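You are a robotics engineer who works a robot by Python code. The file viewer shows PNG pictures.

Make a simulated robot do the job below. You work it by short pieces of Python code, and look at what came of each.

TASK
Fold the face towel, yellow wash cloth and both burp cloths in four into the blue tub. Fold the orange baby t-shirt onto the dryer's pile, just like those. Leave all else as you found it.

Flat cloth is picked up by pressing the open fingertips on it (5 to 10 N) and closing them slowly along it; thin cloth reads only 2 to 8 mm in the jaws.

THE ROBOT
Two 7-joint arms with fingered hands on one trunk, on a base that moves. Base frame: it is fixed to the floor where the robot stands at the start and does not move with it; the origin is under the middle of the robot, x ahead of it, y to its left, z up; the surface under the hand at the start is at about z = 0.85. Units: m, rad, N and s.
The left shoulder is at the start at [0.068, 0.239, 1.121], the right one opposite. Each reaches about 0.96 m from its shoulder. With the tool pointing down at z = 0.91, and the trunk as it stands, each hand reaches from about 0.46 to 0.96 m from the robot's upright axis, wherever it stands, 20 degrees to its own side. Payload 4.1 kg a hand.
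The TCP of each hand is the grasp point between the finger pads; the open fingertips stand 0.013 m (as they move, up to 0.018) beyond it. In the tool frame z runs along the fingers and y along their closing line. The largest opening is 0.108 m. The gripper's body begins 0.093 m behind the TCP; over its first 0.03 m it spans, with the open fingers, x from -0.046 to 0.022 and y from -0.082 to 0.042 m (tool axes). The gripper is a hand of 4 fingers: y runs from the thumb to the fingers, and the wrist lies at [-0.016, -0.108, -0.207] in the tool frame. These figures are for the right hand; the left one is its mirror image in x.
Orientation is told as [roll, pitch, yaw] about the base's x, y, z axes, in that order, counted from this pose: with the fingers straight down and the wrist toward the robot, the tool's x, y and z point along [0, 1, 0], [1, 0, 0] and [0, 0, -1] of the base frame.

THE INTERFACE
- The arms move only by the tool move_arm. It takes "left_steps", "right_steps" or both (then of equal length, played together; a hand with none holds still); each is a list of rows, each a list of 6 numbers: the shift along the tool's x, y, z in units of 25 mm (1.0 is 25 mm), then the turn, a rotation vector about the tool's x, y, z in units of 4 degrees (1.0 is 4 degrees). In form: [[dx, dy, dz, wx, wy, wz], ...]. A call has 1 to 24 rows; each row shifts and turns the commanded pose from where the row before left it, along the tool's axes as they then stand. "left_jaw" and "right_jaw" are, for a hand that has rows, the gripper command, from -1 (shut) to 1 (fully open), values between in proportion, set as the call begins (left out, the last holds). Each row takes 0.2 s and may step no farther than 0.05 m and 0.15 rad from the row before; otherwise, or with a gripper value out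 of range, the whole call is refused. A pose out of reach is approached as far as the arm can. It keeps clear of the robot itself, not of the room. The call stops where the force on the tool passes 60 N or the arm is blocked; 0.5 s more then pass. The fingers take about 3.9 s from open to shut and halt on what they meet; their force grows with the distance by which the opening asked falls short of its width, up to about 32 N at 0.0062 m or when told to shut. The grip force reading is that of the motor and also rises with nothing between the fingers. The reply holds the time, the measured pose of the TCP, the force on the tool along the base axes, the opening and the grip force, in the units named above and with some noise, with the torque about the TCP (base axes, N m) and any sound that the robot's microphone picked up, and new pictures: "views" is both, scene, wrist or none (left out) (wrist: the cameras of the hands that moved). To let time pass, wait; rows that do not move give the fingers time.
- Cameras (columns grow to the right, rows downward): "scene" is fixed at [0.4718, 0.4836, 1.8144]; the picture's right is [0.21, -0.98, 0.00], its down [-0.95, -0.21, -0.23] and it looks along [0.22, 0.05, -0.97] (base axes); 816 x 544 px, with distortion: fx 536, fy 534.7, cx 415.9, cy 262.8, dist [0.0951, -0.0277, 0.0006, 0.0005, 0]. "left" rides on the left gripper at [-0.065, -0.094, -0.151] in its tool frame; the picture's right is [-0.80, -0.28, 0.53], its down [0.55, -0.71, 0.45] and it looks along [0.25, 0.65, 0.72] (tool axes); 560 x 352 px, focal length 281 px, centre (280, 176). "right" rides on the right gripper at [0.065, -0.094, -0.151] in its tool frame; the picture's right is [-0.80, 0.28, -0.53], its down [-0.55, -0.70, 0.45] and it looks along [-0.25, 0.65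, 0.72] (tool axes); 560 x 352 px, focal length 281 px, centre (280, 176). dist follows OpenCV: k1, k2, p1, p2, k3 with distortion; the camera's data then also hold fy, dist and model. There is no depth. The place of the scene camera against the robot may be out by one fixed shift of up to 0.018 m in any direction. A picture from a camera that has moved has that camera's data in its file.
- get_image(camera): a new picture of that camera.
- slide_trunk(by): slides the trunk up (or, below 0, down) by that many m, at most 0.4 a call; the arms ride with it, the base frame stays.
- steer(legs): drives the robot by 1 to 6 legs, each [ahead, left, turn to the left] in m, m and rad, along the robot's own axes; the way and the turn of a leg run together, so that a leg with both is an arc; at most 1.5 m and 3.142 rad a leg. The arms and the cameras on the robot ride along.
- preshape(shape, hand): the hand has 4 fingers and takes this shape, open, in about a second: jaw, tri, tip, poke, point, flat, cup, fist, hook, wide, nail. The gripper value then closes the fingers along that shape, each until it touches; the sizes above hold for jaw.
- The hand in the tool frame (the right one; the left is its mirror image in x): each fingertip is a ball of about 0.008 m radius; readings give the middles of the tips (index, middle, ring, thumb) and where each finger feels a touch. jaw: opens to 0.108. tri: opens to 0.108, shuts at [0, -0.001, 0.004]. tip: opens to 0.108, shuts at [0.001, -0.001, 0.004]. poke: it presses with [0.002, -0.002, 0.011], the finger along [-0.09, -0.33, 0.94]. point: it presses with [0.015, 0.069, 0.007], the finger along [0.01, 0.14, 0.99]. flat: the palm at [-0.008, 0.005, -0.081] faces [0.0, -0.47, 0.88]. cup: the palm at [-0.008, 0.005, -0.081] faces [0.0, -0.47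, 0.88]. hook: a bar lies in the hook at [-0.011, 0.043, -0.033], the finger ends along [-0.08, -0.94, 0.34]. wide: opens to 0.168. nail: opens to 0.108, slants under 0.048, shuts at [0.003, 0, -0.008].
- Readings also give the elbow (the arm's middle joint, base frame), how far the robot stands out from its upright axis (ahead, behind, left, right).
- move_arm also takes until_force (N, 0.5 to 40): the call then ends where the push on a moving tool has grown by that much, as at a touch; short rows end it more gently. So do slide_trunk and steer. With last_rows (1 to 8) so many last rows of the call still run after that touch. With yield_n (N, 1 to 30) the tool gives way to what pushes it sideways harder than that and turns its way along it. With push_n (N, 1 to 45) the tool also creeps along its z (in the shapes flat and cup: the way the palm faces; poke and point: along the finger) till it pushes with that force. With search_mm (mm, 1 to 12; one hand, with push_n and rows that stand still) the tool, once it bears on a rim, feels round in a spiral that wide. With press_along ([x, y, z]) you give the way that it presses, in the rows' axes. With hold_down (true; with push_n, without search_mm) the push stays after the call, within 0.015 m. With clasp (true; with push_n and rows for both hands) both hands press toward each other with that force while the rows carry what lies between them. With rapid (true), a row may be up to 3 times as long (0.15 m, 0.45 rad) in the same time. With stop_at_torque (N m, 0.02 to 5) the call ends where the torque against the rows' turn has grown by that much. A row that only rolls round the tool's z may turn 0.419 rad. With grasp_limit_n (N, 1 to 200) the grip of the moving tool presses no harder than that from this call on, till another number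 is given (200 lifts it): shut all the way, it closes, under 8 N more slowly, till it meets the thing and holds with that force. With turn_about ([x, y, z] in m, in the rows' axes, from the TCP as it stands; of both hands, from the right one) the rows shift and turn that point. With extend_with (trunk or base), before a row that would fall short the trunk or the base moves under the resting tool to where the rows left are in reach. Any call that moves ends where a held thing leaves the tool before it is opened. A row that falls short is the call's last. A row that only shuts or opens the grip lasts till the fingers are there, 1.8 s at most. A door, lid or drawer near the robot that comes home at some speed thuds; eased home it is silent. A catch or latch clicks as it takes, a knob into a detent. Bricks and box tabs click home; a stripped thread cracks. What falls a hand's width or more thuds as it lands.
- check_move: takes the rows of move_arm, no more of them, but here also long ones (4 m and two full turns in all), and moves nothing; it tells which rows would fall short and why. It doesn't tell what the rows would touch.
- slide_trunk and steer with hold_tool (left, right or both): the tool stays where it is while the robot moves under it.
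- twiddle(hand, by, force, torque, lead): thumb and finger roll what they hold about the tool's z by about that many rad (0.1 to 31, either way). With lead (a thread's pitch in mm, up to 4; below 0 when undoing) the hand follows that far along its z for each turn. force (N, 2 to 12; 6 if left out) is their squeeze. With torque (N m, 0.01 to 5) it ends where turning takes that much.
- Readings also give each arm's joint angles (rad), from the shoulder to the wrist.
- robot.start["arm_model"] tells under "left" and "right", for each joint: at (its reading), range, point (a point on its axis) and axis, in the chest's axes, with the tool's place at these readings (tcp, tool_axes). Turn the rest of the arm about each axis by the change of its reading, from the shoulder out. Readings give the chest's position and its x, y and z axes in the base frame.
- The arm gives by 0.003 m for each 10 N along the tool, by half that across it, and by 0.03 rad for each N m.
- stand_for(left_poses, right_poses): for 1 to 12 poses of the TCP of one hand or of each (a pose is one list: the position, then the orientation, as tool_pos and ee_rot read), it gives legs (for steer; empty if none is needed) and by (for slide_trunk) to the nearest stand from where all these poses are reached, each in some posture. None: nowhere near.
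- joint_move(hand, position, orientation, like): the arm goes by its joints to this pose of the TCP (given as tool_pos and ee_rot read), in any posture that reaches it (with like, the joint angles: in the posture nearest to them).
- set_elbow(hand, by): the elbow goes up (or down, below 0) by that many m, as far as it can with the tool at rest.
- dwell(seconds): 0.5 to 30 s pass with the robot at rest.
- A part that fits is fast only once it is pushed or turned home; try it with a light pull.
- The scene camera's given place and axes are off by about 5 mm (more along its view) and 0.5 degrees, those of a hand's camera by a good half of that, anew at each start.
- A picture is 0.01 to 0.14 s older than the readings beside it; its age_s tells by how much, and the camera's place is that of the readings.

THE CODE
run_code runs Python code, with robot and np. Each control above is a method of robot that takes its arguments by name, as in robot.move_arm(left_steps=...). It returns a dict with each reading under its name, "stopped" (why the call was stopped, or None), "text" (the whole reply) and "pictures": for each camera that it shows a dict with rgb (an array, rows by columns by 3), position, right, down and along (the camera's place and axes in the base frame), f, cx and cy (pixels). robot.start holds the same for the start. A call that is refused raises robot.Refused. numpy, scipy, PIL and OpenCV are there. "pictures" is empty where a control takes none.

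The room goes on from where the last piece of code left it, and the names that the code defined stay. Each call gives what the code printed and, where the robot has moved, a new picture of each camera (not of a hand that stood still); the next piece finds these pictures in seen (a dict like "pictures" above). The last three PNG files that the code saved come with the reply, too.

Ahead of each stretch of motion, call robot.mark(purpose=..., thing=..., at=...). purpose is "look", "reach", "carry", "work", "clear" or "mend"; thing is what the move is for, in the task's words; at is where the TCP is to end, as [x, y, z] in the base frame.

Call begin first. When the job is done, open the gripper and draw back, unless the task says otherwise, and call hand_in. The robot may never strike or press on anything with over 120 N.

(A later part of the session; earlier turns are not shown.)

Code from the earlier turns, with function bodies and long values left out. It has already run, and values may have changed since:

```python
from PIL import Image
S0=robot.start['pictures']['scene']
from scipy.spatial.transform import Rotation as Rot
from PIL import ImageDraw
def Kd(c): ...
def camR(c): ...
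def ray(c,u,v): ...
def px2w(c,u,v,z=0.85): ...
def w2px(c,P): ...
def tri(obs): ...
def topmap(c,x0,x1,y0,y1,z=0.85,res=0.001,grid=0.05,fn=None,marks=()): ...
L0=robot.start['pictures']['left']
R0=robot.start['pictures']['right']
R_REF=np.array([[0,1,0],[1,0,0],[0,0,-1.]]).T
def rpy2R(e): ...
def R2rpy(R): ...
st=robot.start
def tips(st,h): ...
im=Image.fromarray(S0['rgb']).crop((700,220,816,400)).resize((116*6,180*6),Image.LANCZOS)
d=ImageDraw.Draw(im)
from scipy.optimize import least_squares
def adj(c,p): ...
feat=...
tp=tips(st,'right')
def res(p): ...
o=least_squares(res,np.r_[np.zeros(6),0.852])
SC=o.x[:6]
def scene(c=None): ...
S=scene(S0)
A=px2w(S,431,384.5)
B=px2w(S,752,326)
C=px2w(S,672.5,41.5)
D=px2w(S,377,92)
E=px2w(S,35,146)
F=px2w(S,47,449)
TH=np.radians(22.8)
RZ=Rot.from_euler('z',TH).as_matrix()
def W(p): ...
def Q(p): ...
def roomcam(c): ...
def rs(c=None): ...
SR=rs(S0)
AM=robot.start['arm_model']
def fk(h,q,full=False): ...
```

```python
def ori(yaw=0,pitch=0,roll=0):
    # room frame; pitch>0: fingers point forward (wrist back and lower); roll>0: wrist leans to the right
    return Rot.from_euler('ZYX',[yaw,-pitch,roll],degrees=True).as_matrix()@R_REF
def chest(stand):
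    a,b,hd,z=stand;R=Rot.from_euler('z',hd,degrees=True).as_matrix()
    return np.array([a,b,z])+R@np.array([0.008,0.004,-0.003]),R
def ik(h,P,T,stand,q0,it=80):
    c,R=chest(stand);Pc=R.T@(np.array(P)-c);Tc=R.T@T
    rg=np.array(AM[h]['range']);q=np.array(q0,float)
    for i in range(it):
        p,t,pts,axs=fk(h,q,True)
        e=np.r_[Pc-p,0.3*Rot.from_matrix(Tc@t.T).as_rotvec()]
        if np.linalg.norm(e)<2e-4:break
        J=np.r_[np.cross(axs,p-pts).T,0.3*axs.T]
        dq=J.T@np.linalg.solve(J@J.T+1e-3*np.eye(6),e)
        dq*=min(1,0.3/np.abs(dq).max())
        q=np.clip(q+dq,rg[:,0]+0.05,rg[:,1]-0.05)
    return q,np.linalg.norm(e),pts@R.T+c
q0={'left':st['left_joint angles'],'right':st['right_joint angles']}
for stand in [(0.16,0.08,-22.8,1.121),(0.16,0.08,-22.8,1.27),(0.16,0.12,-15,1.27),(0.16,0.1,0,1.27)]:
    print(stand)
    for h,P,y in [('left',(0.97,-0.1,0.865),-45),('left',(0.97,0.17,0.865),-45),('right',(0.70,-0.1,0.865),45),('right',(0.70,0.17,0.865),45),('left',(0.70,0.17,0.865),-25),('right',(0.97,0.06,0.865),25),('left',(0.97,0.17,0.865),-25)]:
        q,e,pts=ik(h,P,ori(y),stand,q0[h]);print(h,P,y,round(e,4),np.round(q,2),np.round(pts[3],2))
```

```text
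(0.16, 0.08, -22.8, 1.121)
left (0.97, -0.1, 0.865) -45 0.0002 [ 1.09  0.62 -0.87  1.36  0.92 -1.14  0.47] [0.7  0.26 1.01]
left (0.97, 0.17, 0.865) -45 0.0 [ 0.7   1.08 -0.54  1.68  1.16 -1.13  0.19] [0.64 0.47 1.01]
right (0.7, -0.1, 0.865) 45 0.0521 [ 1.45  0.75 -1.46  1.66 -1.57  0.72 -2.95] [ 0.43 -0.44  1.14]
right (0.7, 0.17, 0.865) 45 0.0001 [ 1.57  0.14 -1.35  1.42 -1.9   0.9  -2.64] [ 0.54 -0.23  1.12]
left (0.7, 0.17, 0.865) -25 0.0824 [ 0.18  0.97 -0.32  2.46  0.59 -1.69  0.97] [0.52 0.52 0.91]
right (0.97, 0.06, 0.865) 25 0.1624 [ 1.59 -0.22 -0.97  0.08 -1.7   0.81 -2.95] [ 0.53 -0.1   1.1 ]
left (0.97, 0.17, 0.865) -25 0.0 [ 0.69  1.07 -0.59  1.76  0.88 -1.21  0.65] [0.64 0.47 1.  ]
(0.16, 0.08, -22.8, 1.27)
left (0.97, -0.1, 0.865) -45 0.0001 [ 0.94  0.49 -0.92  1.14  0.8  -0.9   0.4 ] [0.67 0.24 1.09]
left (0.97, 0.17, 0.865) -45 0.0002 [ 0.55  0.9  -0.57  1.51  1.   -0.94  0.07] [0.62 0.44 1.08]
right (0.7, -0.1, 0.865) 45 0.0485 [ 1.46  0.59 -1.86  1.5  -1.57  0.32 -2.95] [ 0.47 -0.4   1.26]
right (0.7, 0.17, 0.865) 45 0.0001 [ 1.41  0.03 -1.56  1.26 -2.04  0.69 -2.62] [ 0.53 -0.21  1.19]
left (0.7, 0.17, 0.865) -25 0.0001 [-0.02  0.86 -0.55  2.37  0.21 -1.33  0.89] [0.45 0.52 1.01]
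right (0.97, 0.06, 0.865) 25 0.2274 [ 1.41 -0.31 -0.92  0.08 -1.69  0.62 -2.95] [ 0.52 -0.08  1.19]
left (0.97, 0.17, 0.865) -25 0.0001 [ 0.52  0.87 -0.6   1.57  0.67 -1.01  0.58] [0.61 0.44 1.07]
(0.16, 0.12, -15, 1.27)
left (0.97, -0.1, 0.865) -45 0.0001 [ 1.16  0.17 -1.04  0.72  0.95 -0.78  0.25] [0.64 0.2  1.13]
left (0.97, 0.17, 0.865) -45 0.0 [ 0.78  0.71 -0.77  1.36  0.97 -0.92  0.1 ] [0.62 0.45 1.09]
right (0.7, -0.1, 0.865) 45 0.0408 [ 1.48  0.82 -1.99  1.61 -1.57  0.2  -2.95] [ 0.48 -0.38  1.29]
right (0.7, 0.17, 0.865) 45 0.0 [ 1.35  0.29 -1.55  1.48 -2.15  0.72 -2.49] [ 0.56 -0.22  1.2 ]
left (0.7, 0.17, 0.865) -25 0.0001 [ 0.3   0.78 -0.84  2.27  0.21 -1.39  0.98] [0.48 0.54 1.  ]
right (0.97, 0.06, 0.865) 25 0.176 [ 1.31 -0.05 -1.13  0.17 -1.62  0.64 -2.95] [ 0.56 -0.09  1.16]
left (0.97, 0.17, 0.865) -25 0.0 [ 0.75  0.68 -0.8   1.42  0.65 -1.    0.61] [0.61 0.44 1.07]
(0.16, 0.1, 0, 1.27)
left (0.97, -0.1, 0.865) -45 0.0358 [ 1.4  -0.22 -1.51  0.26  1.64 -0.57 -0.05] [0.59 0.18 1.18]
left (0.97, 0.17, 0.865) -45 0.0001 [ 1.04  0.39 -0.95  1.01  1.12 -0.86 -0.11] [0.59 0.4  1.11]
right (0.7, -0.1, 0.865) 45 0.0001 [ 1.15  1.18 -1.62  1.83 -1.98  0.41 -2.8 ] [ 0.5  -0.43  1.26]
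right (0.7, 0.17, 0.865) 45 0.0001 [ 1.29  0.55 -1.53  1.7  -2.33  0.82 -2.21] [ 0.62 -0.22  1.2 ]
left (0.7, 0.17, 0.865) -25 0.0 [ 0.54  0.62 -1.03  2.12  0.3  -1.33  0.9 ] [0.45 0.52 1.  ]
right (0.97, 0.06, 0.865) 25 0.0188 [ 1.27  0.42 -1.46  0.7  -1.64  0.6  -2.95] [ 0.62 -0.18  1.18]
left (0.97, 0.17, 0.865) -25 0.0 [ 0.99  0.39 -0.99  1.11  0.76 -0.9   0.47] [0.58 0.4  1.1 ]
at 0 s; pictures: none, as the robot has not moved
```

```python
ql=np.array(st['left_joint angles'])
print(fk('left',ql),fk('right',ql))
def ikall(h,P,T,stand,n=14):
    out=[]
    for q3 in np.linspace(-2.2,0.6,n):
        q,e,pts=ik(h,P,T,stand,[0.8,0.7,q3,1.5,0.9,-1.0,0.3],60)
        if e<1e-3: out.append((q,pts[3]))
    return out
qn=[0.8,0.7,-1.0,1.5,0.9,-1.0,0.3]
for stand in [(0.16,0.10,-12,1.22),(0.17,0.10,-10,1.22),(0.17,0.08,0,1.2)]:
    print(stand)
    for h,P,y in [('left',(0.97,-0.1,0.865),-45),('left',(0.97,-0.1,0.865),-90),('left',(0.97,0.17,0.865),-45),('right',(0.70,-0.1,0.865),45),('right',(0.70,-0.1,0.865),90),('right',(0.70,0.17,0.865),45),('left',(0.70,0.17,0.865),-25),('right',(0.97,0.06,0.865),25),('left',(0.97,0.17,0.865),-25)]:
        q,e,pts=ik(h,P,ori(y),stand,qn);print(h,P,y,round(e,4),np.round(q,2),np.round(pts[3],2))
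print('yellow')
for stand in [(0.16,0.45,0,1.22),(0.14,0.4,15,1.22),(0.16,0.35,25,1.3)]:
    print(stand)
    for h,P,y in [('left',(0.715,0.795,0.865),0),('left',(0.715,0.795,0.865),20),('right',(0.715,0.565,0.865),45)]:
        o=ikall(h,P,ori(y),stand);print(h,y,[tuple(np.round(e,2).tolist()) for q,e in o][::2])
```

```text
(array([ 0.4377,  0.5012, -0.0367]), array([[-0.0011,  1.    ,  0.0009],
       [ 1.    ,  0.0011,  0.0096],
       [ 0.0096,  0.001 , -1.    ]])) (array([ 0.4373, -0.5059, -0.0389]), array([[ 0.0009,  1.    ,  0.0011],
       [ 1.    , -0.0009, -0.0048],
       [-0.0048,  0.0011, -1.    ]]))
(0.16, 0.1, -12, 1.22)
left (0.97, -0.1, 0.865) -45 0.0001 [ 1.19  0.2  -1.    0.84  0.94 -0.88  0.27] [0.65 0.21 1.1 ]
left (0.97, -0.1, 0.865) -90 0.0328 [ 1.31  0.16 -0.88  0.53  1.57 -1.06 -0.96] [0.64 0.14 1.16]
left (0.97, 0.17, 0.865) -45 0.0001 [ 0.91  0.78 -0.89  1.41  1.09 -0.92  0.14] [0.62 0.46 1.08]
right (0.7, -0.1, 0.865) 45 0.0 [ 0.74  0.82 -0.98  2.09  0.89 -1.06  0.3 ] [ 0.39 -0.43  1.04]
right (0.7, -0.1, 0.865) 90 0.0001 [ 0.95  0.81 -1.03  1.84  1.65 -1.11 -0.75] [ 0.44 -0.42  1.1 ]
right (0.7, 0.17, 0.865) 45 0.0 [ 0.92  0.22 -1.2   1.85  0.57 -1.26  0.65] [ 0.5  -0.22  1.  ]
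left (0.7, 0.17, 0.865) -25 0.0 [ 0.45  0.89 -0.91  2.36  0.35 -1.42  1.07] [0.51 0.55 1.  ]
right (0.97, 0.06, 0.865) 25 0.0001 [ 1.24  0.04 -1.04  0.76  0.91 -0.87  0.31] [ 0.56 -0.13  1.1 ]
left (0.97, 0.17, 0.865) -25 0.0 [ 0.85  0.73 -0.87  1.47  0.75 -1.04  0.62] [0.62 0.45 1.06]
(0.17, 0.1, -10, 1.22)
left (0.97, -0.1, 0.865) -45 0.0002 [ 1.2   0.16 -1.01  0.84  0.93 -0.88  0.28] [0.65 0.21 1.09]
left (0.97, -0.1, 0.865) -90 0.0325 [ 1.32  0.12 -0.9   0.53  1.57 -1.06 -0.95] [0.64 0.14 1.16]
left (0.97, 0.17, 0.865) -45 0.0001 [ 0.92  0.74 -0.9   1.41  1.07 -0.93  0.15] [0.63 0.46 1.08]
right (0.7, -0.1, 0.865) 45 0.0 [ 0.7   0.87 -0.97  2.15  0.87 -1.05  0.34] [ 0.4  -0.43  1.04]
right (0.7, -0.1, 0.865) 90 0.0001 [ 0.92  0.88 -1.02  1.91  1.64 -1.09 -0.71] [ 0.45 -0.43  1.1 ]
right (0.7, 0.17, 0.865) 45 0.0 [ 0.89  0.26 -1.19  1.9   0.55 -1.29  0.68] [ 0.51 -0.23  0.99]
left (0.7, 0.17, 0.865) -25 0.0 [ 0.48  0.85 -0.94  2.36  0.34 -1.44  1.06] [0.51 0.55 0.99]
right (0.97, 0.06, 0.865) 25 0.0001 [ 1.18  0.14 -1.03  0.94  0.83 -0.93  0.41] [ 0.58 -0.16  1.08]
left (0.97, 0.17, 0.865) -25 0.0 [ 0.87  0.7  -0.88  1.48  0.74 -1.05  0.62] [0.62 0.45 1.05]
(0.17, 0.08, 0, 1.2)
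left (0.97, -0.1, 0.865) -45 0.0036 [ 1.47 -0.13 -1.3   0.36  1.49 -0.73 -0.03] [0.6  0.14 1.14]
left (0.97, -0.1, 0.865) -90 0.0579 [ 1.37 -0.01 -0.93  0.57  1.56 -1.04 -0.93] [0.61 0.15 1.15]
left (0.97, 0.17, 0.865) -45 0.0 [ 1.08  0.54 -0.96  1.23  1.16 -0.95  0.01] [0.61 0.43 1.07]
right (0.7, -0.1, 0.865) 45 0.0001 [ 0.57  1.06 -0.87  2.3   0.82 -1.05  0.48] [ 0.43 -0.46  1.05]
right (0.7, -0.1, 0.865) 90 0.0 [ 0.81  1.1  -0.94  2.08  1.62 -1.01 -0.59] [ 0.48 -0.46  1.1 ]
right (0.7, 0.17, 0.865) 45 0.0002 [ 0.85  0.4  -1.13  2.04  0.52 -1.38  0.79] [ 0.56 -0.24  0.97]
left (0.7, 0.17, 0.865) -25 0.0 [ 0.63  0.73 -0.99  2.29  0.43 -1.45  0.96] [0.48 0.53 0.98]
right (0.97, 0.06, 0.865) 25 0.0 [ 1.07  0.38 -0.97  1.23  0.75 -1.05  0.57] [ 0.61 -0.21  1.05]
left (0.97, 0.17, 0.865) -25 0.0001 [ 1.02  0.51 -0.94  1.32  0.8  -1.04  0.51] [0.6  0.42 1.05]
yellow
(0.16, 0.45, 0, 1.22)
left 0 [(0.4, 1.04, 1.22), (0.38, 1.05, 1.18), (0.36, 1.04, 1.12), (0.34, 1.02, 1.06), (0.33, 0.99, 0.99), (0.32, 0.94, 0.94), (0.32, 0.89, 0.9)]
left 20 [(0.43, 1.03, 1.2), (0.4, 1.03, 1.15), (0.38, 1.02, 1.09), (0.36, 1.0, 1.02), (0.34, 0.96, 0.96), (0.34, 0.91, 0.92), (0.34, 0.86, 0.89)]
right 45 [(0.61, 0.14, 1.11), (0.59, 0.14, 1.06), (0.57, 0.15, 1.02), (0.55, 0.16, 0.99), (0.53, 0.18, 0.96), (0.5, 0.2, 0.93), (0.48, 0.23, 0.91)]
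(0.14, 0.4, 15, 1.22)
left 0 [(0.34, 0.99, 1.18), (0.32, 0.99, 1.13), (0.31, 0.98, 1.08), (0.3, 0.96, 1.03), (0.3, 0.92, 0.98), (0.3, 0.89, 0.95), (0.3, 0.85, 0.92)]
left 20 [(0.36, 0.98, 1.17), (0.34, 0.98, 1.11), (0.32, 0.96, 1.06), (0.31, 0.93, 1.0), (0.31, 0.9, 0.96), (0.31, 0.86, 0.93), (0.31, 0.81, 0.91)]
right 45 [(0.66, 0.14, 1.12), (0.64, 0.14, 1.07), (0.61, 0.14, 1.03), (0.59, 0.15, 0.99), (0.56, 0.17, 0.95), (0.53, 0.19, 0.93), (0.51, 0.22, 0.91)]
(0.16, 0.35, 25, 1.3)
left 0 [(0.31, 0.93, 1.19), (0.29, 0.92, 1.15), (0.28, 0.91, 1.11), (0.27, 0.88, 1.08), (0.27, 0.85, 1.04), (0.27, 0.82, 1.01), (0.28, 0.78, 0.99)]
left 20 [(0.32, 0.92, 1.18), (0.3, 0.91, 1.13), (0.29, 0.89, 1.09), (0.28, 0.86, 1.05), (0.28, 0.82, 1.02), (0.28, 0.79, 0.99), (0.28, 0.74, 0.97)]
right 45 [(0.69, 0.15, 1.15), (0.67, 0.14, 1.1), (0.63, 0.14, 1.06), (0.6, 0.14, 1.02), (0.57, 0.16, 0.99), (0.53, 0.18, 0.97), (0.49, 0.21, 0.95)]
at 0 s; pictures: none, as the robot has not moved
```

```python
from scipy.interpolate import PchipInterpolator
from scipy.spatial.transform import Slerp
ST=dict(robot.start); CMD={'left':None,'right':None}; LOG=[]
def upd(r,keep=False):
    global ST
    for k,v in r.items():
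        if k!='pictures': ST[k]=v
    if not keep: CMD['left']=CMD['right']=None
    return r
def meas(h): return Q(ST[h+'_tool_pos']),RZ.T@rpy2R(ST[h+'_ee_rot'])
def pose(h): return CMD[h] if CMD[h] is not None else meas(h)
def ypr(R):
    e=Rot.from_matrix(R@R_REF.T).as_euler('ZYX',degrees=True);return np.array([e[0],-e[1],e[2]])
def stand_now():
    x,y,hd=ST['robot x, y, heading'];p=Q([x,y,0]);return (p[0],p[1],np.degrees(hd-TH),ST['chest position'][2])
def show(hs=('left','right')):
    print('t',ST['clock'],'stop',ST['stopped'],'stand',np.round(stand_now(),3))
    for h in hs:
        P,R=meas(h);print(' ',h,P,np.round(ypr(R),1),'w',ST[h+'_width'],'g',ST[h+'_grip_force'],'F',np.round(Q(ST[h+'_ft_force']),1),'elb',np.round(Q(ST[h+'_elbow']),2),'q',np.round(ST[h+'_joint angles'],2))
def mark(purpose,thing,at): robot.mark(purpose=purpose,thing=thing,at=[float(x) for x in np.round(W(at),4)])
def J(w): return float(np.clip(w/0.108*2-1,-1,1))
def rows_of(start,seq):
    P0,R0_=start;out=[]
    for P,R in seq:
        out.append([float(x) for x in np.r_[R0_.T@(P-P0)/0.025,np.degrees(Rot.from_matrix(R0_.T@R).as_rotvec())/4]]);P0,R0_=P,R
    return out
def plan(wps,v=0.16,w=0.55,n=None,ease=(True,True)):
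    # wps: hand -> list of (P,R or None); all lists of equal length
    full={}
    for h,l in wps.items():
        f=[pose(h)]
        for P,R in l: f.append((np.array(P,float),f[-1][1] if R is None else R))
        full[h]=f
    m=len(next(iter(full.values())))
    dt=[max(1e-3,max(max(np.linalg.norm(f[i+1][0]-f[i][0])/v,Rot.from_matrix(f[i][1].T@f[i+1][1]).magnitude()/w) for f in full.values())) for i in range(m-1)]
    t=np.r_[0,np.cumsum(dt)]
    N=n or max(1,int(np.ceil(t[-1]/0.2))+1)
    while True:
        k=np.arange(N)+0.5;sp=np.ones(N)
        if ease[0]: sp=np.minimum(sp,k/2.0+0.15)
        if ease[1]: sp=np.minimum(sp,(N-k)/2.5+0.1)
        s=np.clip(np.cumsum(sp)/sp.sum()*t[-1],0,t[-1]);seq={}
        for h,f in full.items():
            Ps=PchipInterpolator(t,np.array([p for p,r in f]))(s)
            Rs=Slerp(t,Rot.from_matrix([r for p,r in f]))(s).as_matrix()
            seq[h]=list(zip(Ps,Rs))
        rw=np.concatenate([np.array(rows_of(pose(h),seq[h])) for h in seq])
        if np.linalg.norm(rw[:,:3],axis=1).max()<1.96 and np.linalg.norm(rw[:,3:],axis=1).max()<2.1: return seq
        N+=1
def run(seq,jaw={},views=None,**kw):
    N=len(next(iter(seq.values())));nch=int(np.ceil(N/24));sz=int(np.ceil(N/nch));r=None
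    for i in range(0,N,sz):
        a={h+'_steps':rows_of(pose(h),seq[h][i:i+sz]) for h in seq}
        if i==0:
            for h,wd in jaw.items(): a[h+'_jaw']=J(wd)
        if views and i+sz>=N: a['views']=views
        r=upd(robot.move_arm(**a,**kw),True);LOG.append(r['text'])
        for h in seq:
            tg=seq[h][i:i+sz][-1];e=np.linalg.norm(meas(h)[0]-tg[0])
            CMD[h]=None
            if e>0.004 and not ('push_n' in kw or 'until_force' in kw): print('  off',h,meas(h)[0]-tg[0])
        if r['stopped']: print('STOPPED',r['stopped']);break
    return r
def go(left=None,right=None,jaw={},v=0.16,w=0.55,n=None,ease=(True,True),**kw):
    return run(plan({h:l for h,l in (('left',left),('right',right)) if l is not None},v,w,n,ease),jaw,**kw)
def chk(left=None,right=None):
    a={h+'_steps':rows_of(pose(h),[(np.array(P,float),R) for P,R in l]) for h,l in (('left',left),('right',right)) if l is not None}
    print(robot.check_move(**a)['text'])
def drive(a,b,hd,**kw):
    a0,b0,h0,_=stand_now();d=Rot.from_euler('z',-h0,degrees=True).apply([a-a0,b-b0,0]);th=np.radians(hd-h0)
    if abs(th)>1e-3:
        V=np.array([[np.sin(th),-(1-np.cos(th))],[1-np.cos(th),np.sin(th)]])/th;d=np.linalg.solve(V,d[:2])
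    return upd(robot.steer(legs=[[float(d[0]),float(d[1]),float(th)]],**kw))
def cam(n):
    c=robot.get_image(camera=n); c=c['pictures'][n] if 'pictures' in c else c
    return rs(c) if n=='scene' else roomcam(c)
for stand in [(0.165,0.08,-15,1.2)]:
    for h,P,y in [('left',(0.962,-0.093,0.865),-70),('left',(0.962,-0.093,0.865),-60),('right',(0.95,0.06,0.865),25),('left',(0.71,0.16,0.865),-25)]:
        q,e,pts=ik(h,P,ori(y),stand,qn);print(h,P,y,round(e,4),np.round(q,2),np.round(pts[3],2))
mark('reach','face towel',(0.71,-0.09,0.92))
r=upd(robot.slide_trunk(by=0.08));show()
C1=[cam('left'),cam('right')]
r=drive(0.165,0.08,-15);show();print(r['text'])
```

```text
left (0.962, -0.093, 0.865) -70 0.0001 [ 1.19  0.4  -0.98  0.99  1.34 -0.95 -0.29] [0.68 0.24 1.09]
left (0.962, -0.093, 0.865) -60 0.0001 [ 1.14  0.41 -0.98  1.08  1.14 -0.94  0.01] [0.68 0.25 1.08]
right (0.95, 0.06, 0.865) 25 0.0001 [ 1.25  0.01 -1.06  0.87  0.85 -0.94  0.4 ] [ 0.56 -0.16  1.08]
left (0.71, 0.16, 0.865) -25 0.0 [ 0.42  0.99 -0.84  2.42  0.4  -1.41  1.1 ] [0.53 0.54 1.01]
t 1.6 stop None stand [ -0.      0.001 -22.8     1.2  ]
  left [0.6075 0.2946 1.1577] [-22.7  -0.4   0.1] w 0.1076 g 0.0 F [-0.1 -0.1  0. ] elb [0.31 0.54 1.16] q [-0.08  1.42  0.71  2.28  1.48 -1.63  0.58]
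  right [ 0.6354 -0.1758  1.1806] [-22.9  -0.2  -0.1] w 0.108 g 0.0 F [ 1.  -0.6 -0.6] elb [ 0.32 -0.41  1.36] q [ 1.87  0.54 -1.23  1.32 -1.86  1.51 -1.95]
t 3.5 stop None stand [  0.163   0.078 -15.18    1.2  ]
  left [0.7298 0.4531 1.1569] [-15.   -0.4  -0. ] w 0.1076 g 0.0 F [ 0.9 -0.3 -0.9] elb [0.41 0.66 1.16] q [-0.08  1.42  0.7   2.28  1.48 -1.63  0.58]
  right [ 0.8204 -0.0086  1.1798] [-15.1  -0.2  -0.2] w 0.108 g 0.0 F [-0.6  0.5  0.9] elb [ 0.54 -0.28  1.36] q [ 1.87  0.53 -1.23  1.32 -1.86  1.51 -1.95]
clock: 3.5
left_tool_pos: [0.4972, 0.7005, 1.1569]
left_ee_rot: [0.0, 0.007, 0.136]
left_ft_force: [0.9, 0.1, -0.9]
left_wrist_torque: [-0.02, 0.06, 0.04]
left_width: 0.1076
left_grip_force: 0.0
left_shape: jaw
left_fingertips: [[-0.0087, 0.0614, 0.0049], [0.0102, 0.062, 0.0031], [0.0281, 0.0621, -0.0001], [0.0068, -0.0606, 0.0017]]
left_joint angles: [-0.079, 1.415, 0.705, 2.279, 1.478, -1.627, 0.585]
left_elbow: [0.119, 0.763, 1.16]
right_tool_pos: [0.7596, 0.31, 1.1798]
right_ee_rot: [-0.004, 0.004, 0.134]
right_ft_force: [-0.7, 0.2, 0.9]
right_wrist_torque: [0.01, -0.23, 0.29]
right_width: 0.108
right_grip_force: 0.0
right_shape: jaw
right_fingertips: [[0.0091, 0.0615, 0.0033], [-0.0104, 0.0627, 0.0038], [-0.0279, 0.0622, -0.0001], [-0.0068, -0.0606, 0.0022]]
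right_joint angles: [1.868, 0.534, -1.232, 1.325, -1.857, 1.506, -1.953]
right_elbow: [0.603, -0.053, 1.36]
trunk travel left (down, up): [-0.707, 0.233]
robot x, y, heading: [0.1204, 0.1354, 0.133]
stands out: [0.74, 0.29, 0.7, 0.32]
chest position: [0.1272, 0.1421, 1.1996]
chest axes: [[0.991, 0.134, -0.0044], [-0.134, 0.991, -0.0036], [0.0039, 0.0042, 1.0]]
at 4 s; pictures: scene, right, left
```

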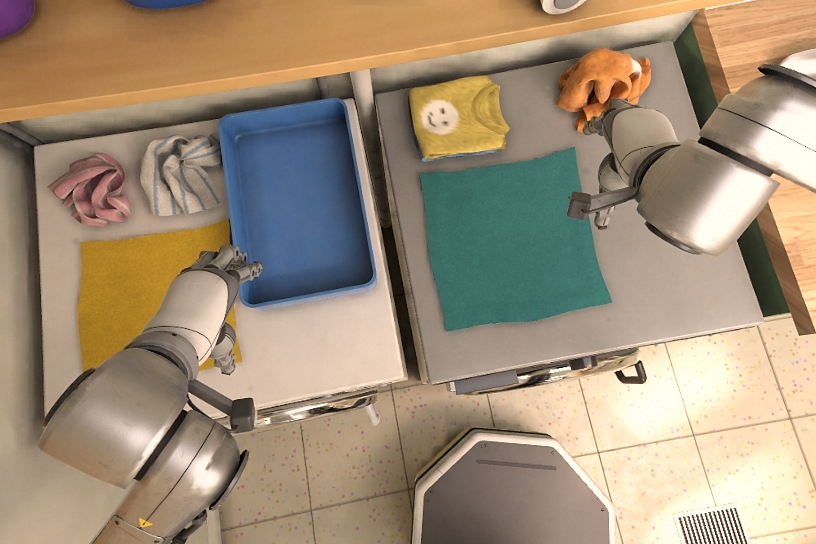

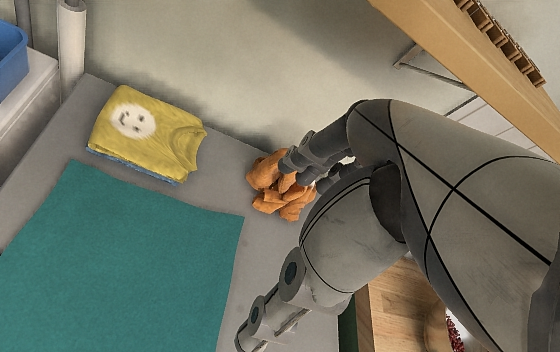

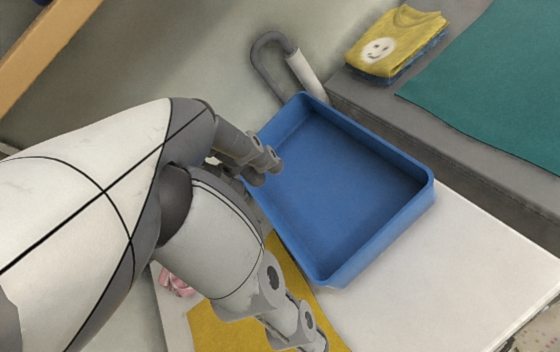

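```python
Lc=roomcam(seen['left']);Rc=roomcam(seen['right']);Sc=rs(seen['scene'])
def line_az(obs):
    A=[];b=[]
    for c,u,v in obs:
        r=ray(c,u,v);o=c['position'];n=np.array([r[2],-r[0]]);n/=np.linalg.norm(n);A.append(n);b.append(n@o[[0,2]])
    return np.linalg.lstsq(np.array(A),np.array(b),rcond=None)[0]
print('shelf top front edge',line_az([(Sc,300,66),(Lc,45,62)]),line_az([(Sc,300,66),(Rc,500,79)]),line_az([(Sc,300,66),(Rc,440,10)]))
print('tub corners',tri([(Sc,373,283),(Lc,432,177)]),tri([(Sc,245,304),(Lc,317,282)]),tri([(Sc,343,101),(Lc,303,92)]))
print('teal',tri([(Sc,574.5,147.5),(Rc,244,217)]),tri([(Sc,419.5,173.5),(Rc,70,158.5),(Lc,394.5,94)]))
print('smile',tri([(Sc,439.5,117),(Rc,132,121),(Lc,377,50)]))
print('washer corner',tri([(Sc,406,378),(roomcam(L0),444,319)]))
Image.fromarray(seen['right']['rgb']).crop((60,60,240,200)).resize((1080,840),Image.LANCZOS).save('a.png')
Image.fromarray(seen['left']['rgb']).resize((1400,880),Image.LANCZOS).save('b.png')
Image.fromarray(seen['right']['rgb']).resize((1400,880),Image.LANCZOS).save('c.png')
```

```text
shelf top front edge [0.9642 1.2826] [0.9542 1.2974] [0.9505 1.3029]
tub corners (array([0.7824, 0.3011, 0.926 ]), [0.0012328436236570322, 0.001232843623656918]) (array([0.7797, 0.5085, 0.95  ]), [0.0006508068901166203, 0.000650806890116485]) (array([1.128 , 0.2961, 0.9154]), [0.0035711073738376523, 0.0035711073738375677])
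teal (array([ 0.9868, -0.1178,  0.8585]), [0.000981157012334498, 0.0009811570123344235]) (array([0.9891, 0.1822, 0.8569]), [0.0008781132046692115, 0.003333221278337612, 0.0036336910922509344])
smile (array([1.0796, 0.1269, 0.8885]), [0.001625981911798038, 0.001640776017228044, 0.0027990649206284936])
washer corner (array([ 0.634 ,  0.2863, -0.0489]), [0.0013757821195803475, 0.001375782119580338])
at 4 s; pictures: a.png, b.png, c.png
```

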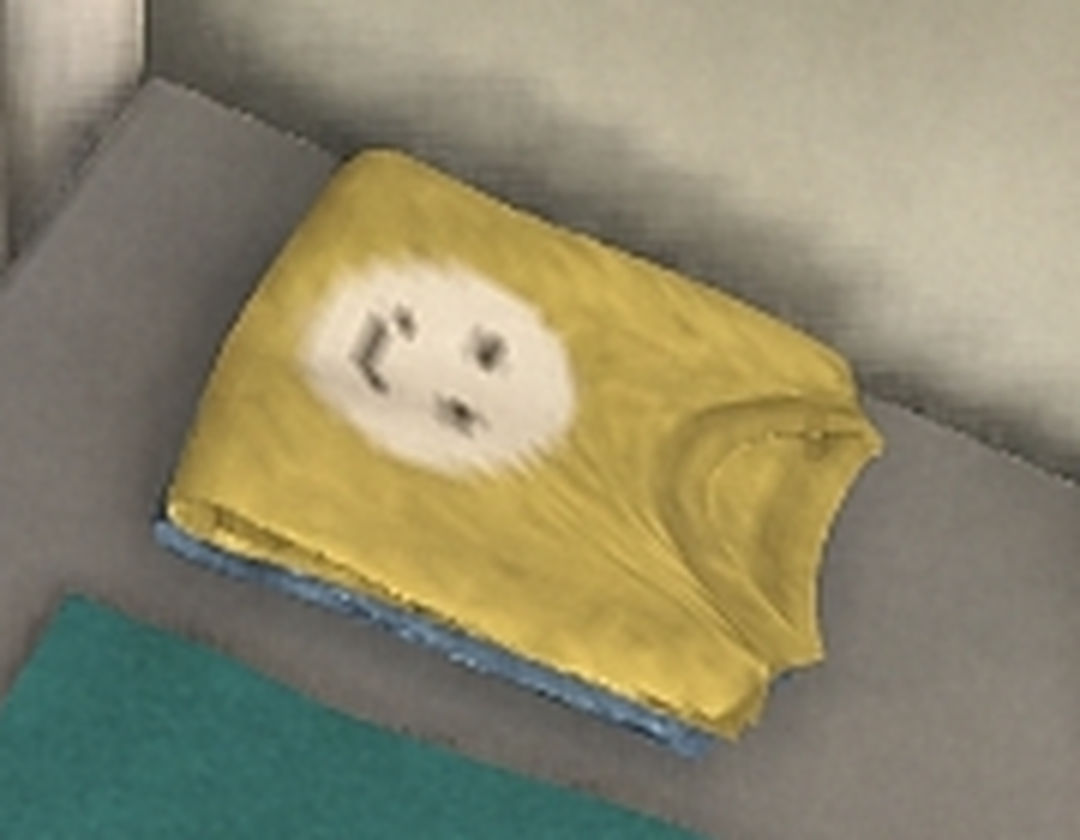

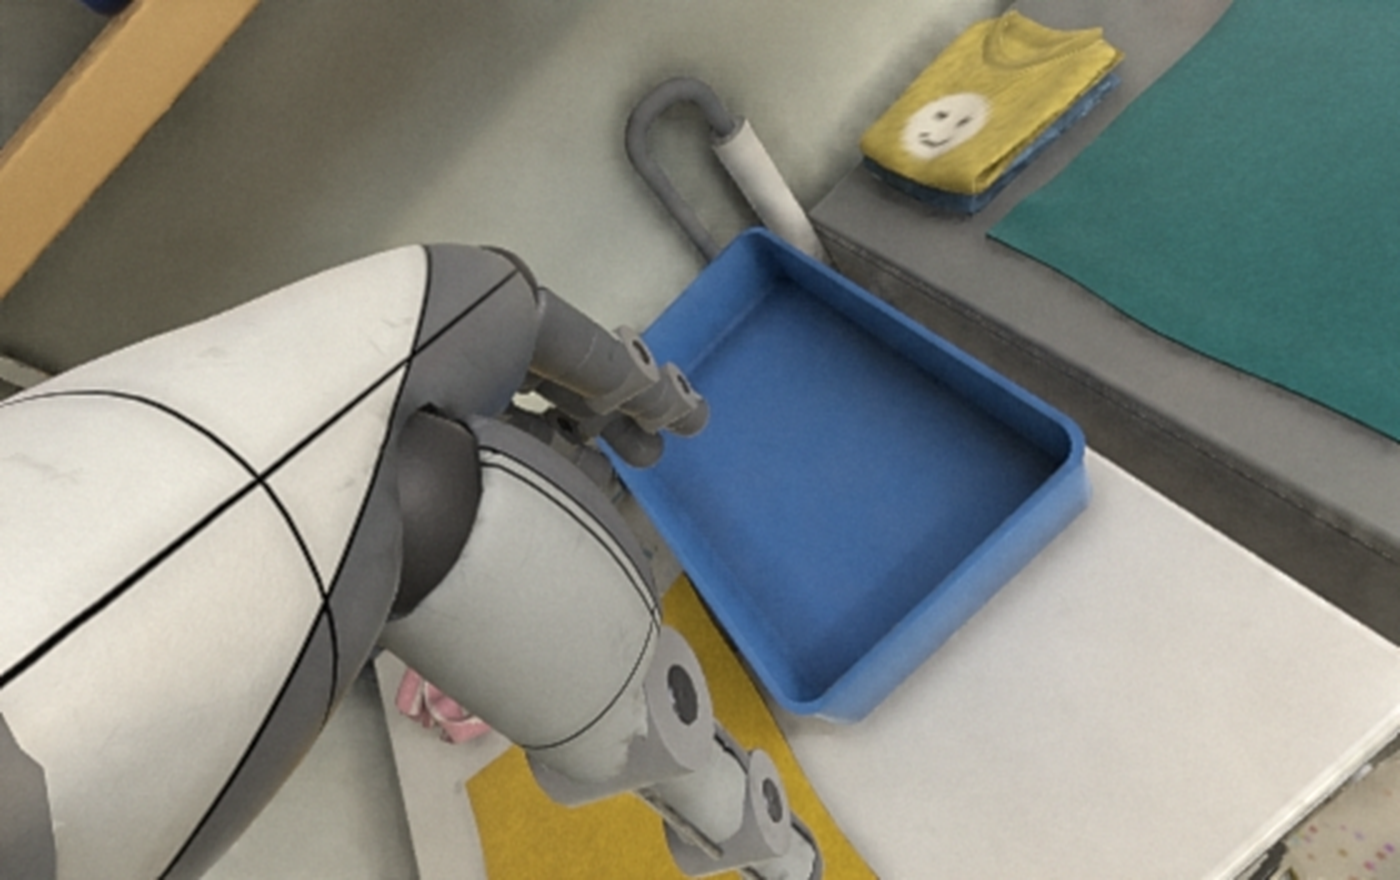

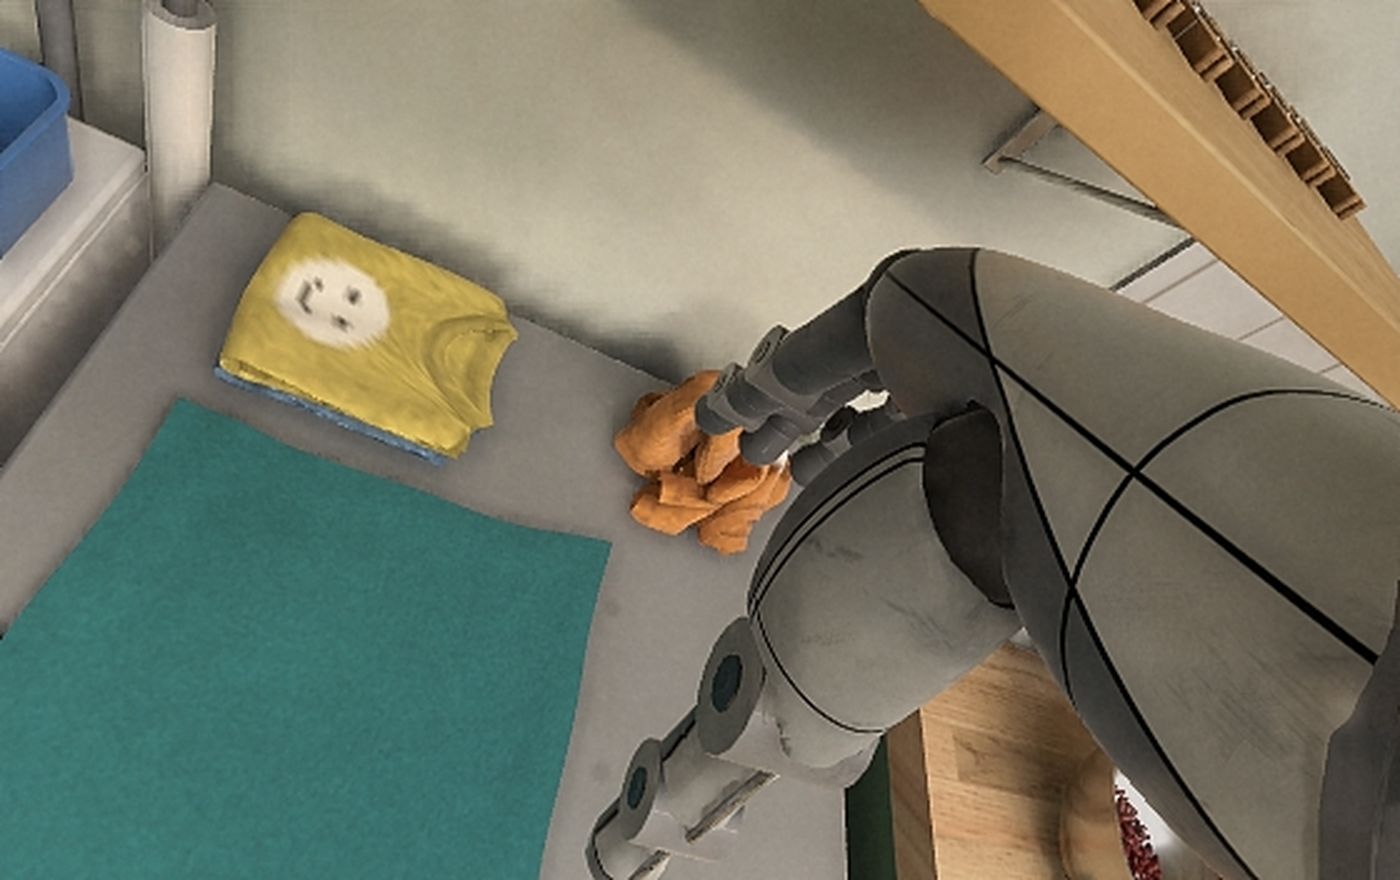

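```python
print('washer back corner',tri([(Sc,353,99),(Rc,57.5,61)]),'yellow corner',tri([(Sc,80,242),(Lc,187,313)]))
Pg_r=np.array([0.708,-0.085,0.866]);Pg_l=np.array([0.962,-0.0905,0.866])
sd=stand_now();Pt=Pg_r+[0,0,0.09]
qt,e,pts=ik('right',Pt,ori(70),sd,qn);print(qt,e,pts[3])
qa=np.array(ST['right_joint angles']);c,Rb=chest(sd);far=0
for s in np.linspace(0,1,9):
    p,t,pts,_=fk('right',qa+(qt-qa)*s,True);print(np.round(Rb@p+c,2),np.round(Rb@pts[5]+c,2));far=max(far,(Rb@p+c)[0])
def jm(h,P,R,like=None):
    a=dict(hand=h,position=[float(x) for x in W(P)],orientation=[float(x) for x in R2rpy(RZ@R)])
    if like is not None:a['like']=[float(x) for x in like]
    return upd(robot.joint_move(**a))
if far<0.88:
    mark('reach','face towel',Pg_r)
    r=jm('right',Pt,ori(70),qt);show()
```

```text
washer back corner (array([1.1726, 0.281 , 0.8471]), [0.00159099560505505, 0.0015909956050548313]) yellow corner (array([0.9653, 0.8027, 0.8592]), [0.003030248189070315, 0.003030248189070357])
[ 1.0587  0.7565 -0.9398  2.0094  1.4373 -1.1586 -0.1407] 0.00017651027222209976 [ 0.4509 -0.4353  1.1004]
[ 0.82 -0.01  1.18] [0.71 0.   1.39]
[0.75 0.1  1.19] [ 0.69 -0.02  1.38]
[0.71 0.17 1.27] [ 0.68 -0.04  1.37]
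[0.73 0.16 1.36] [ 0.69 -0.07  1.36]
[0.8 0.1 1.4] [ 0.7  -0.11  1.34]
[0.88 0.02 1.35] [ 0.71 -0.14  1.31]
[ 0.9  -0.05  1.21] [ 0.71 -0.16  1.27]
[ 0.84 -0.07  1.06] [ 0.7  -0.18  1.22]
[ 0.71 -0.08  0.96] [ 0.69 -0.19  1.16]
at 4 s; pictures: none, as the robot has not moved
```

```python
Pm=np.array([0.71,-0.09,1.03]);Rm=ori(0)
qa,e,pts=ik('right',Pm,Rm,sd,ST['right_joint angles']);print(qa,e)
Pt=Pg_r+[0,0,0.06];qt,e,pts=ik('right',Pt,ori(70),sd,qn)
far=0;low=9
for s in np.linspace(0,1,13):
    p,t,pts,_=fk('right',qa+(qt-qa)*s,True);P=Rb@p+c;print(np.round(P,2),end=' ')
    if P[2]>1.18: far=max(far,P[0])
print(far)
if far<0.87:
    mark('reach','face towel',Pg_r)
    go(right=[(Pm,Rm)],jaw={'right':0.03},v=0.2,ease=(True,False));show(['right'])
    r=jm('right',Pt,ori(70),qt);show()
```

```text
[ 1.5834  0.8408 -1.3     1.9253 -2.015   1.2863 -1.9001] 9.851311577364054e-06
[ 0.71 -0.09  1.03] [ 0.66 -0.01  1.04] [0.61 0.06 1.08] [0.6  0.1  1.16] [0.62 0.11 1.23] [0.67 0.1  1.29] [0.73 0.07 1.31] [0.8  0.02 1.29] [ 0.85 -0.02  1.24] [ 0.86 -0.06  1.15] [ 0.84 -0.08  1.06] [ 0.79 -0.09  0.98] [ 0.71 -0.08  0.93] 0.8458306821244433
t 5.4 stop None stand [  0.163   0.078 -15.18    1.2  ]
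  right [ 0.7079 -0.0916  1.0303] [-0.1  0.1  0.2] w 0.0316 g 5.8 F [ 0.2  0.8 -0.3] elb [ 0.48 -0.42  1.29] q [ 1.58  0.86 -1.3   1.94 -2.02  1.28 -1.89]
t 10.2 stop None stand [  0.163   0.078 -15.18    1.199]
  left [0.7281 0.4517 1.158 ] [-15.1  -0.3   0.1] w 0.1076 g 0.1 F [0.7 0.4 0.5] elb [0.4  0.66 1.16] q [-0.09  1.42  0.71  2.28  1.48 -1.62  0.58]
  right [ 0.7083 -0.0849  0.9262] [70.  -0.1  0. ] w 0.0304 g 0.2 F [-0.5 -1.2 -0.1] elb [ 0.44 -0.43  1.09] q [ 1.02  0.75 -0.97  2.    1.39 -1.12 -0.16]
at 10 s; pictures: scene, right
```

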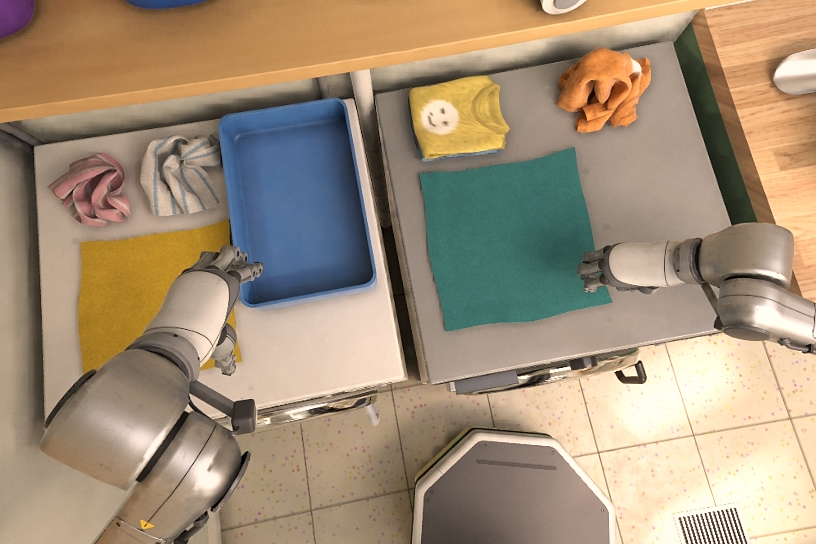

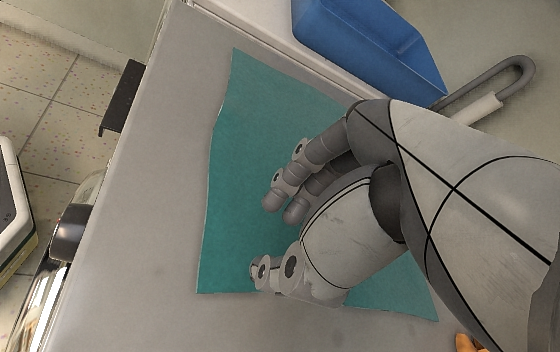

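```python
Rc=roomcam(seen['right'])
print([px2w(Rc,*p,0.853) for p in [(196.5,293),(438,321),(233.5,47)]])
print(ST['right_fingertips'])
chk(left=[((0.80,0.2,1.03),ori(-45)),((0.93,-0.05,0.935),ori(-68)),(Pg_l+[0,0,0.01],ori(-70))])
mark('reach','face towel',Pg_l)
Pr=pose('right')[0]
r=go(left=[((0.80,0.2,1.03),ori(-45)),((0.935,-0.055,0.93),ori(-68)),(Pg_l+[0,0,0.012],ori(-70))],
     right=[(Pr+[0,0,-0.015],ori(70)),(Pr+[0,0,-0.035],ori(70)),(Pg_r+[0,0,0.012],ori(70))],jaw={'left':0.03},v=0.22);show()
```

```text
[array([ 0.6833, -0.1137,  0.853 ]), array([ 0.987 , -0.1218,  0.853 ]), array([0.6867, 0.1928, 0.853 ])]
[[0.0084, 0.0224, 0.0037], [-0.01, 0.0231, 0.0038], [-0.027, 0.0235, 0.0003], [-0.0008, -0.0238, 0.0034]]
every row is in reach
left fingertips at the last pose, as now bent (base frame): [[0.956, 0.238, 0.873], [0.971, 0.251, 0.873], [0.984, 0.263, 0.877], [0.885, 0.339, 0.875]]
t 14.7 stop None stand [  0.163   0.078 -15.18    1.199]
  left [ 0.9622 -0.0908  0.8791] [-69.9  -0.2   0.1] w 0.0296 g 0.1 F [ 0.4  0.3 -0.4] elb [0.67 0.24 1.08] q [ 1.14  0.39 -0.83  1.03  1.22 -1.06 -0.28]
  right [ 0.7074 -0.0851  0.878 ] [70. -0.  0.] w 0.0304 g 0.1 F [-0.8 -3.5  0.2] elb [ 0.43 -0.43  1.06] q [ 0.96  0.72 -1.01  1.97  1.32 -1.08 -0.2 ]
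at 15 s; pictures: scene, right, left
```

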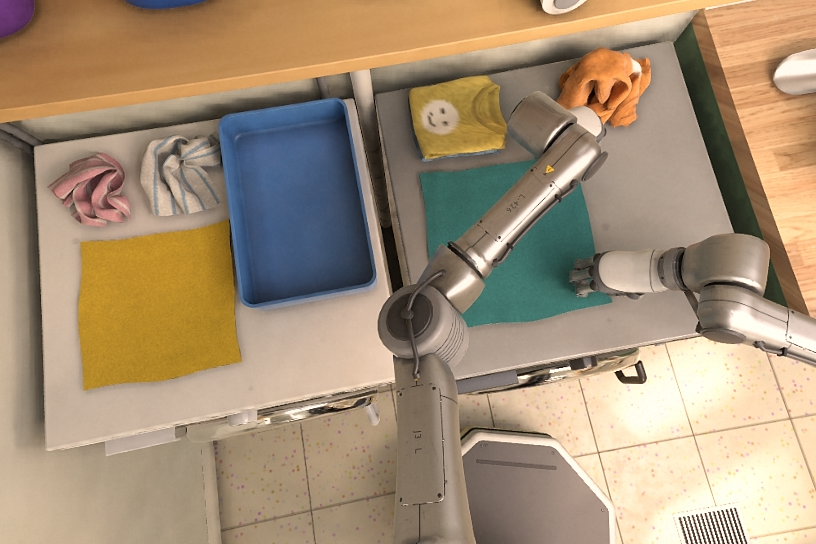

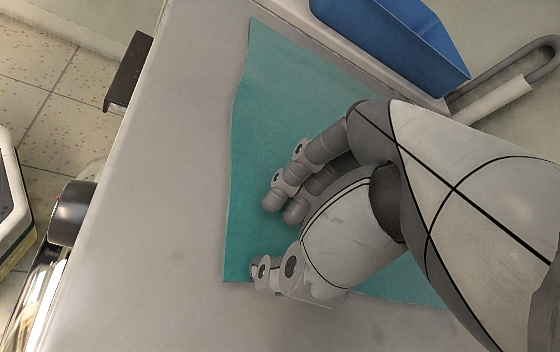

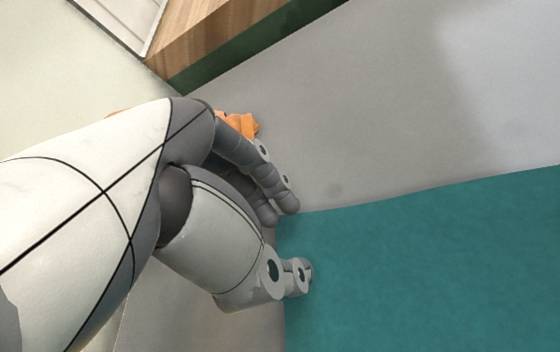

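```python
Z=[0,0,0,0,0,0]
def still(hs,n,jaw={},**kw):
    a={h+'_steps':[Z]*n for h in hs}
    for h,wd in jaw.items(): a[h+'_jaw']=J(wd)
    r=upd(robot.move_arm(**a,**kw));LOG.append(r['text']);return r
B2=('left','right')
mark('reach','face towel',Pg_l)
r=still(B2,5,push_n=7);show();print(r['text'])
```

```text
t 16.2 stop None stand [  0.163   0.078 -15.18    1.199]
  left [ 0.9617 -0.0905  0.8659] [-69.9  -0.2   0.1] w 0.0296 g 0.0 F [0.2 1.3 0.4] elb [0.67 0.24 1.08] q [ 1.13  0.38 -0.83  1.02  1.21 -1.04 -0.3 ]
  right [ 0.7079 -0.0846  0.8699] [70.  -0.   0.1] w 0.0304 g 0.1 F [ 0.1 -1.3  2.5] elb [ 0.43 -0.43  1.06] q [ 0.94  0.71 -1.02  1.96  1.31 -1.07 -0.21]
clock: 16.2
left_tool_pos: [0.9216, 0.2892, 0.8659]
left_ee_rot: [0.002, 0.004, -0.822]
left_ft_force: [-0.3, 1.3, 0.4]
left_mean force: [-0.29, 1.09, 0.31]
left_wrist_torque: [-0.17, -0.13, -0.01]
left_width: 0.0296
left_grip_force: 0.0
left_shape: jaw
left_fingertips: [[-0.0082, 0.0219, 0.0032], [0.0102, 0.0225, 0.0042], [0.0273, 0.0227, 0.0002], [0.0008, -0.0241, 0.0024]]
left_joint angles: [1.129, 0.377, -0.829, 1.018, 1.21, -1.038, -0.298]
left_elbow: [0.526, 0.478, 1.075]
right_tool_pos: [0.6854, 0.1963, 0.8699]
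right_ee_rot: [0.002, 0.0, 1.62]
right_ft_force: [0.6, -1.2, 2.5]
right_mean force: [0.69, -1.84, 1.98]
right_wrist_torque: [0.03, 0.07, 0.32]
right_width: 0.0304
right_grip_force: 0.1
right_shape: jaw
right_fingertips: [[0.0084, 0.0224, 0.0037], [-0.01, 0.0231, 0.0038], [-0.027, 0.0235, 0.0003], [-0.0008, -0.0238, 0.0034]]
right_joint angles: [0.944, 0.714, -1.023, 1.957, 1.307, -1.068, -0.206]
right_elbow: [0.565, -0.226, 1.056]
left joints allow a turn about the tool's z of: [0.349, -1.92]
right joints allow a turn about the tool's z of: [1.745, -1.92]
trunk travel left (down, up): [-0.707, 0.233]
robot x, y, heading: [0.1204, 0.1353, 0.133]
stands out: [0.88, 0.29, 0.37, 0.49]
chest position: [0.1285, 0.1374, 1.1989]
chest axes: [[0.991, 0.1337, -0.0049], [-0.1337, 0.991, 0.0003], [0.0049, 0.0003, 1.0]]
at 16 s; pictures: scene, right, left
```

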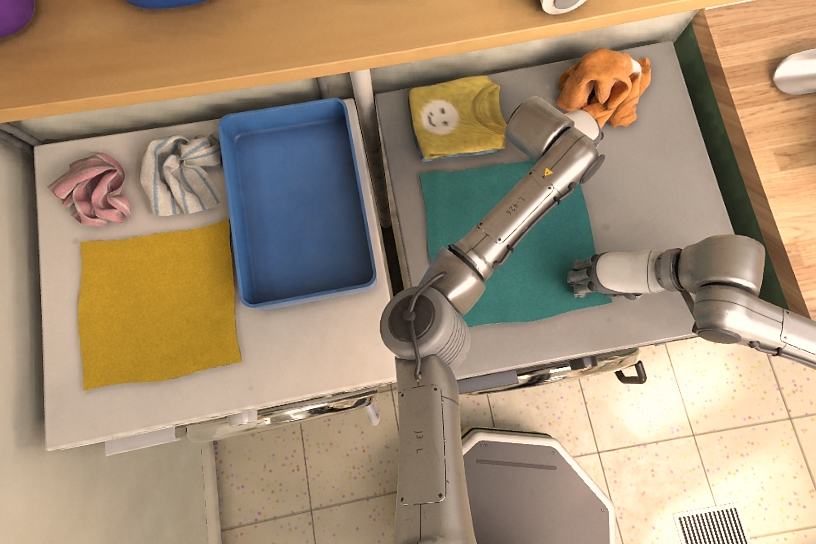

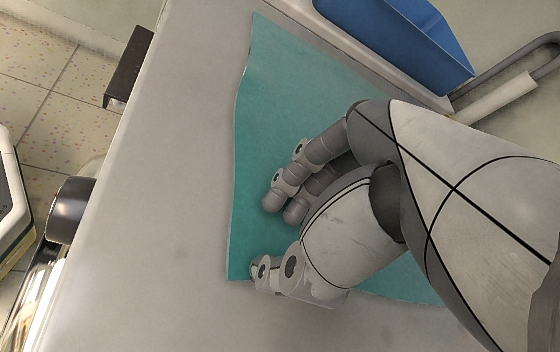

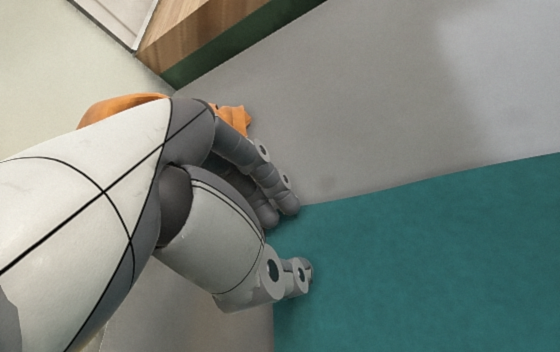

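```python
r=still(B2,7,push_n=7);show();print([l for l in r['text'].split('\n') if 'touch' in l or 'push' in l or 'mean' in l or 'fingertips' in l])
```

```text
t 18.0 stop None stand [  0.163   0.078 -15.18    1.199]
  left [ 0.9617 -0.0908  0.864 ] [-69.9  -0.    0.2] w 0.0296 g 0.1 F [0.  2.7 7.2] elb [0.67 0.24 1.07] q [ 1.13  0.37 -0.83  1.01  1.21 -1.03 -0.31]
  right [ 0.7073 -0.0848  0.8653] [70. -0.  0.] w 0.03 g 0.0 F [-0.8 -3.   6. ] elb [ 0.43 -0.43  1.05] q [ 0.94  0.71 -1.03  1.95  1.3  -1.06 -0.22]
['left_mean force: [-0.25, 2.16, 5.72]', 'left_fingertips: [[-0.0087, 0.0219, 0.0033], [0.0086, 0.0217, 0.0035], [0.0273, 0.0227, 0.0002], [0.0013, -0.0231, 0.0027]]', 'right_mean force: [0.43, -2.29, 3.98]', 'right_fingertips: [[0.0089, 0.0222, 0.0034], [-0.01, 0.0231, 0.0038], [-0.027, 0.0235, 0.0003], [-0.0011, -0.0228, 0.0025]]']
at 18 s; pictures: scene, right
```

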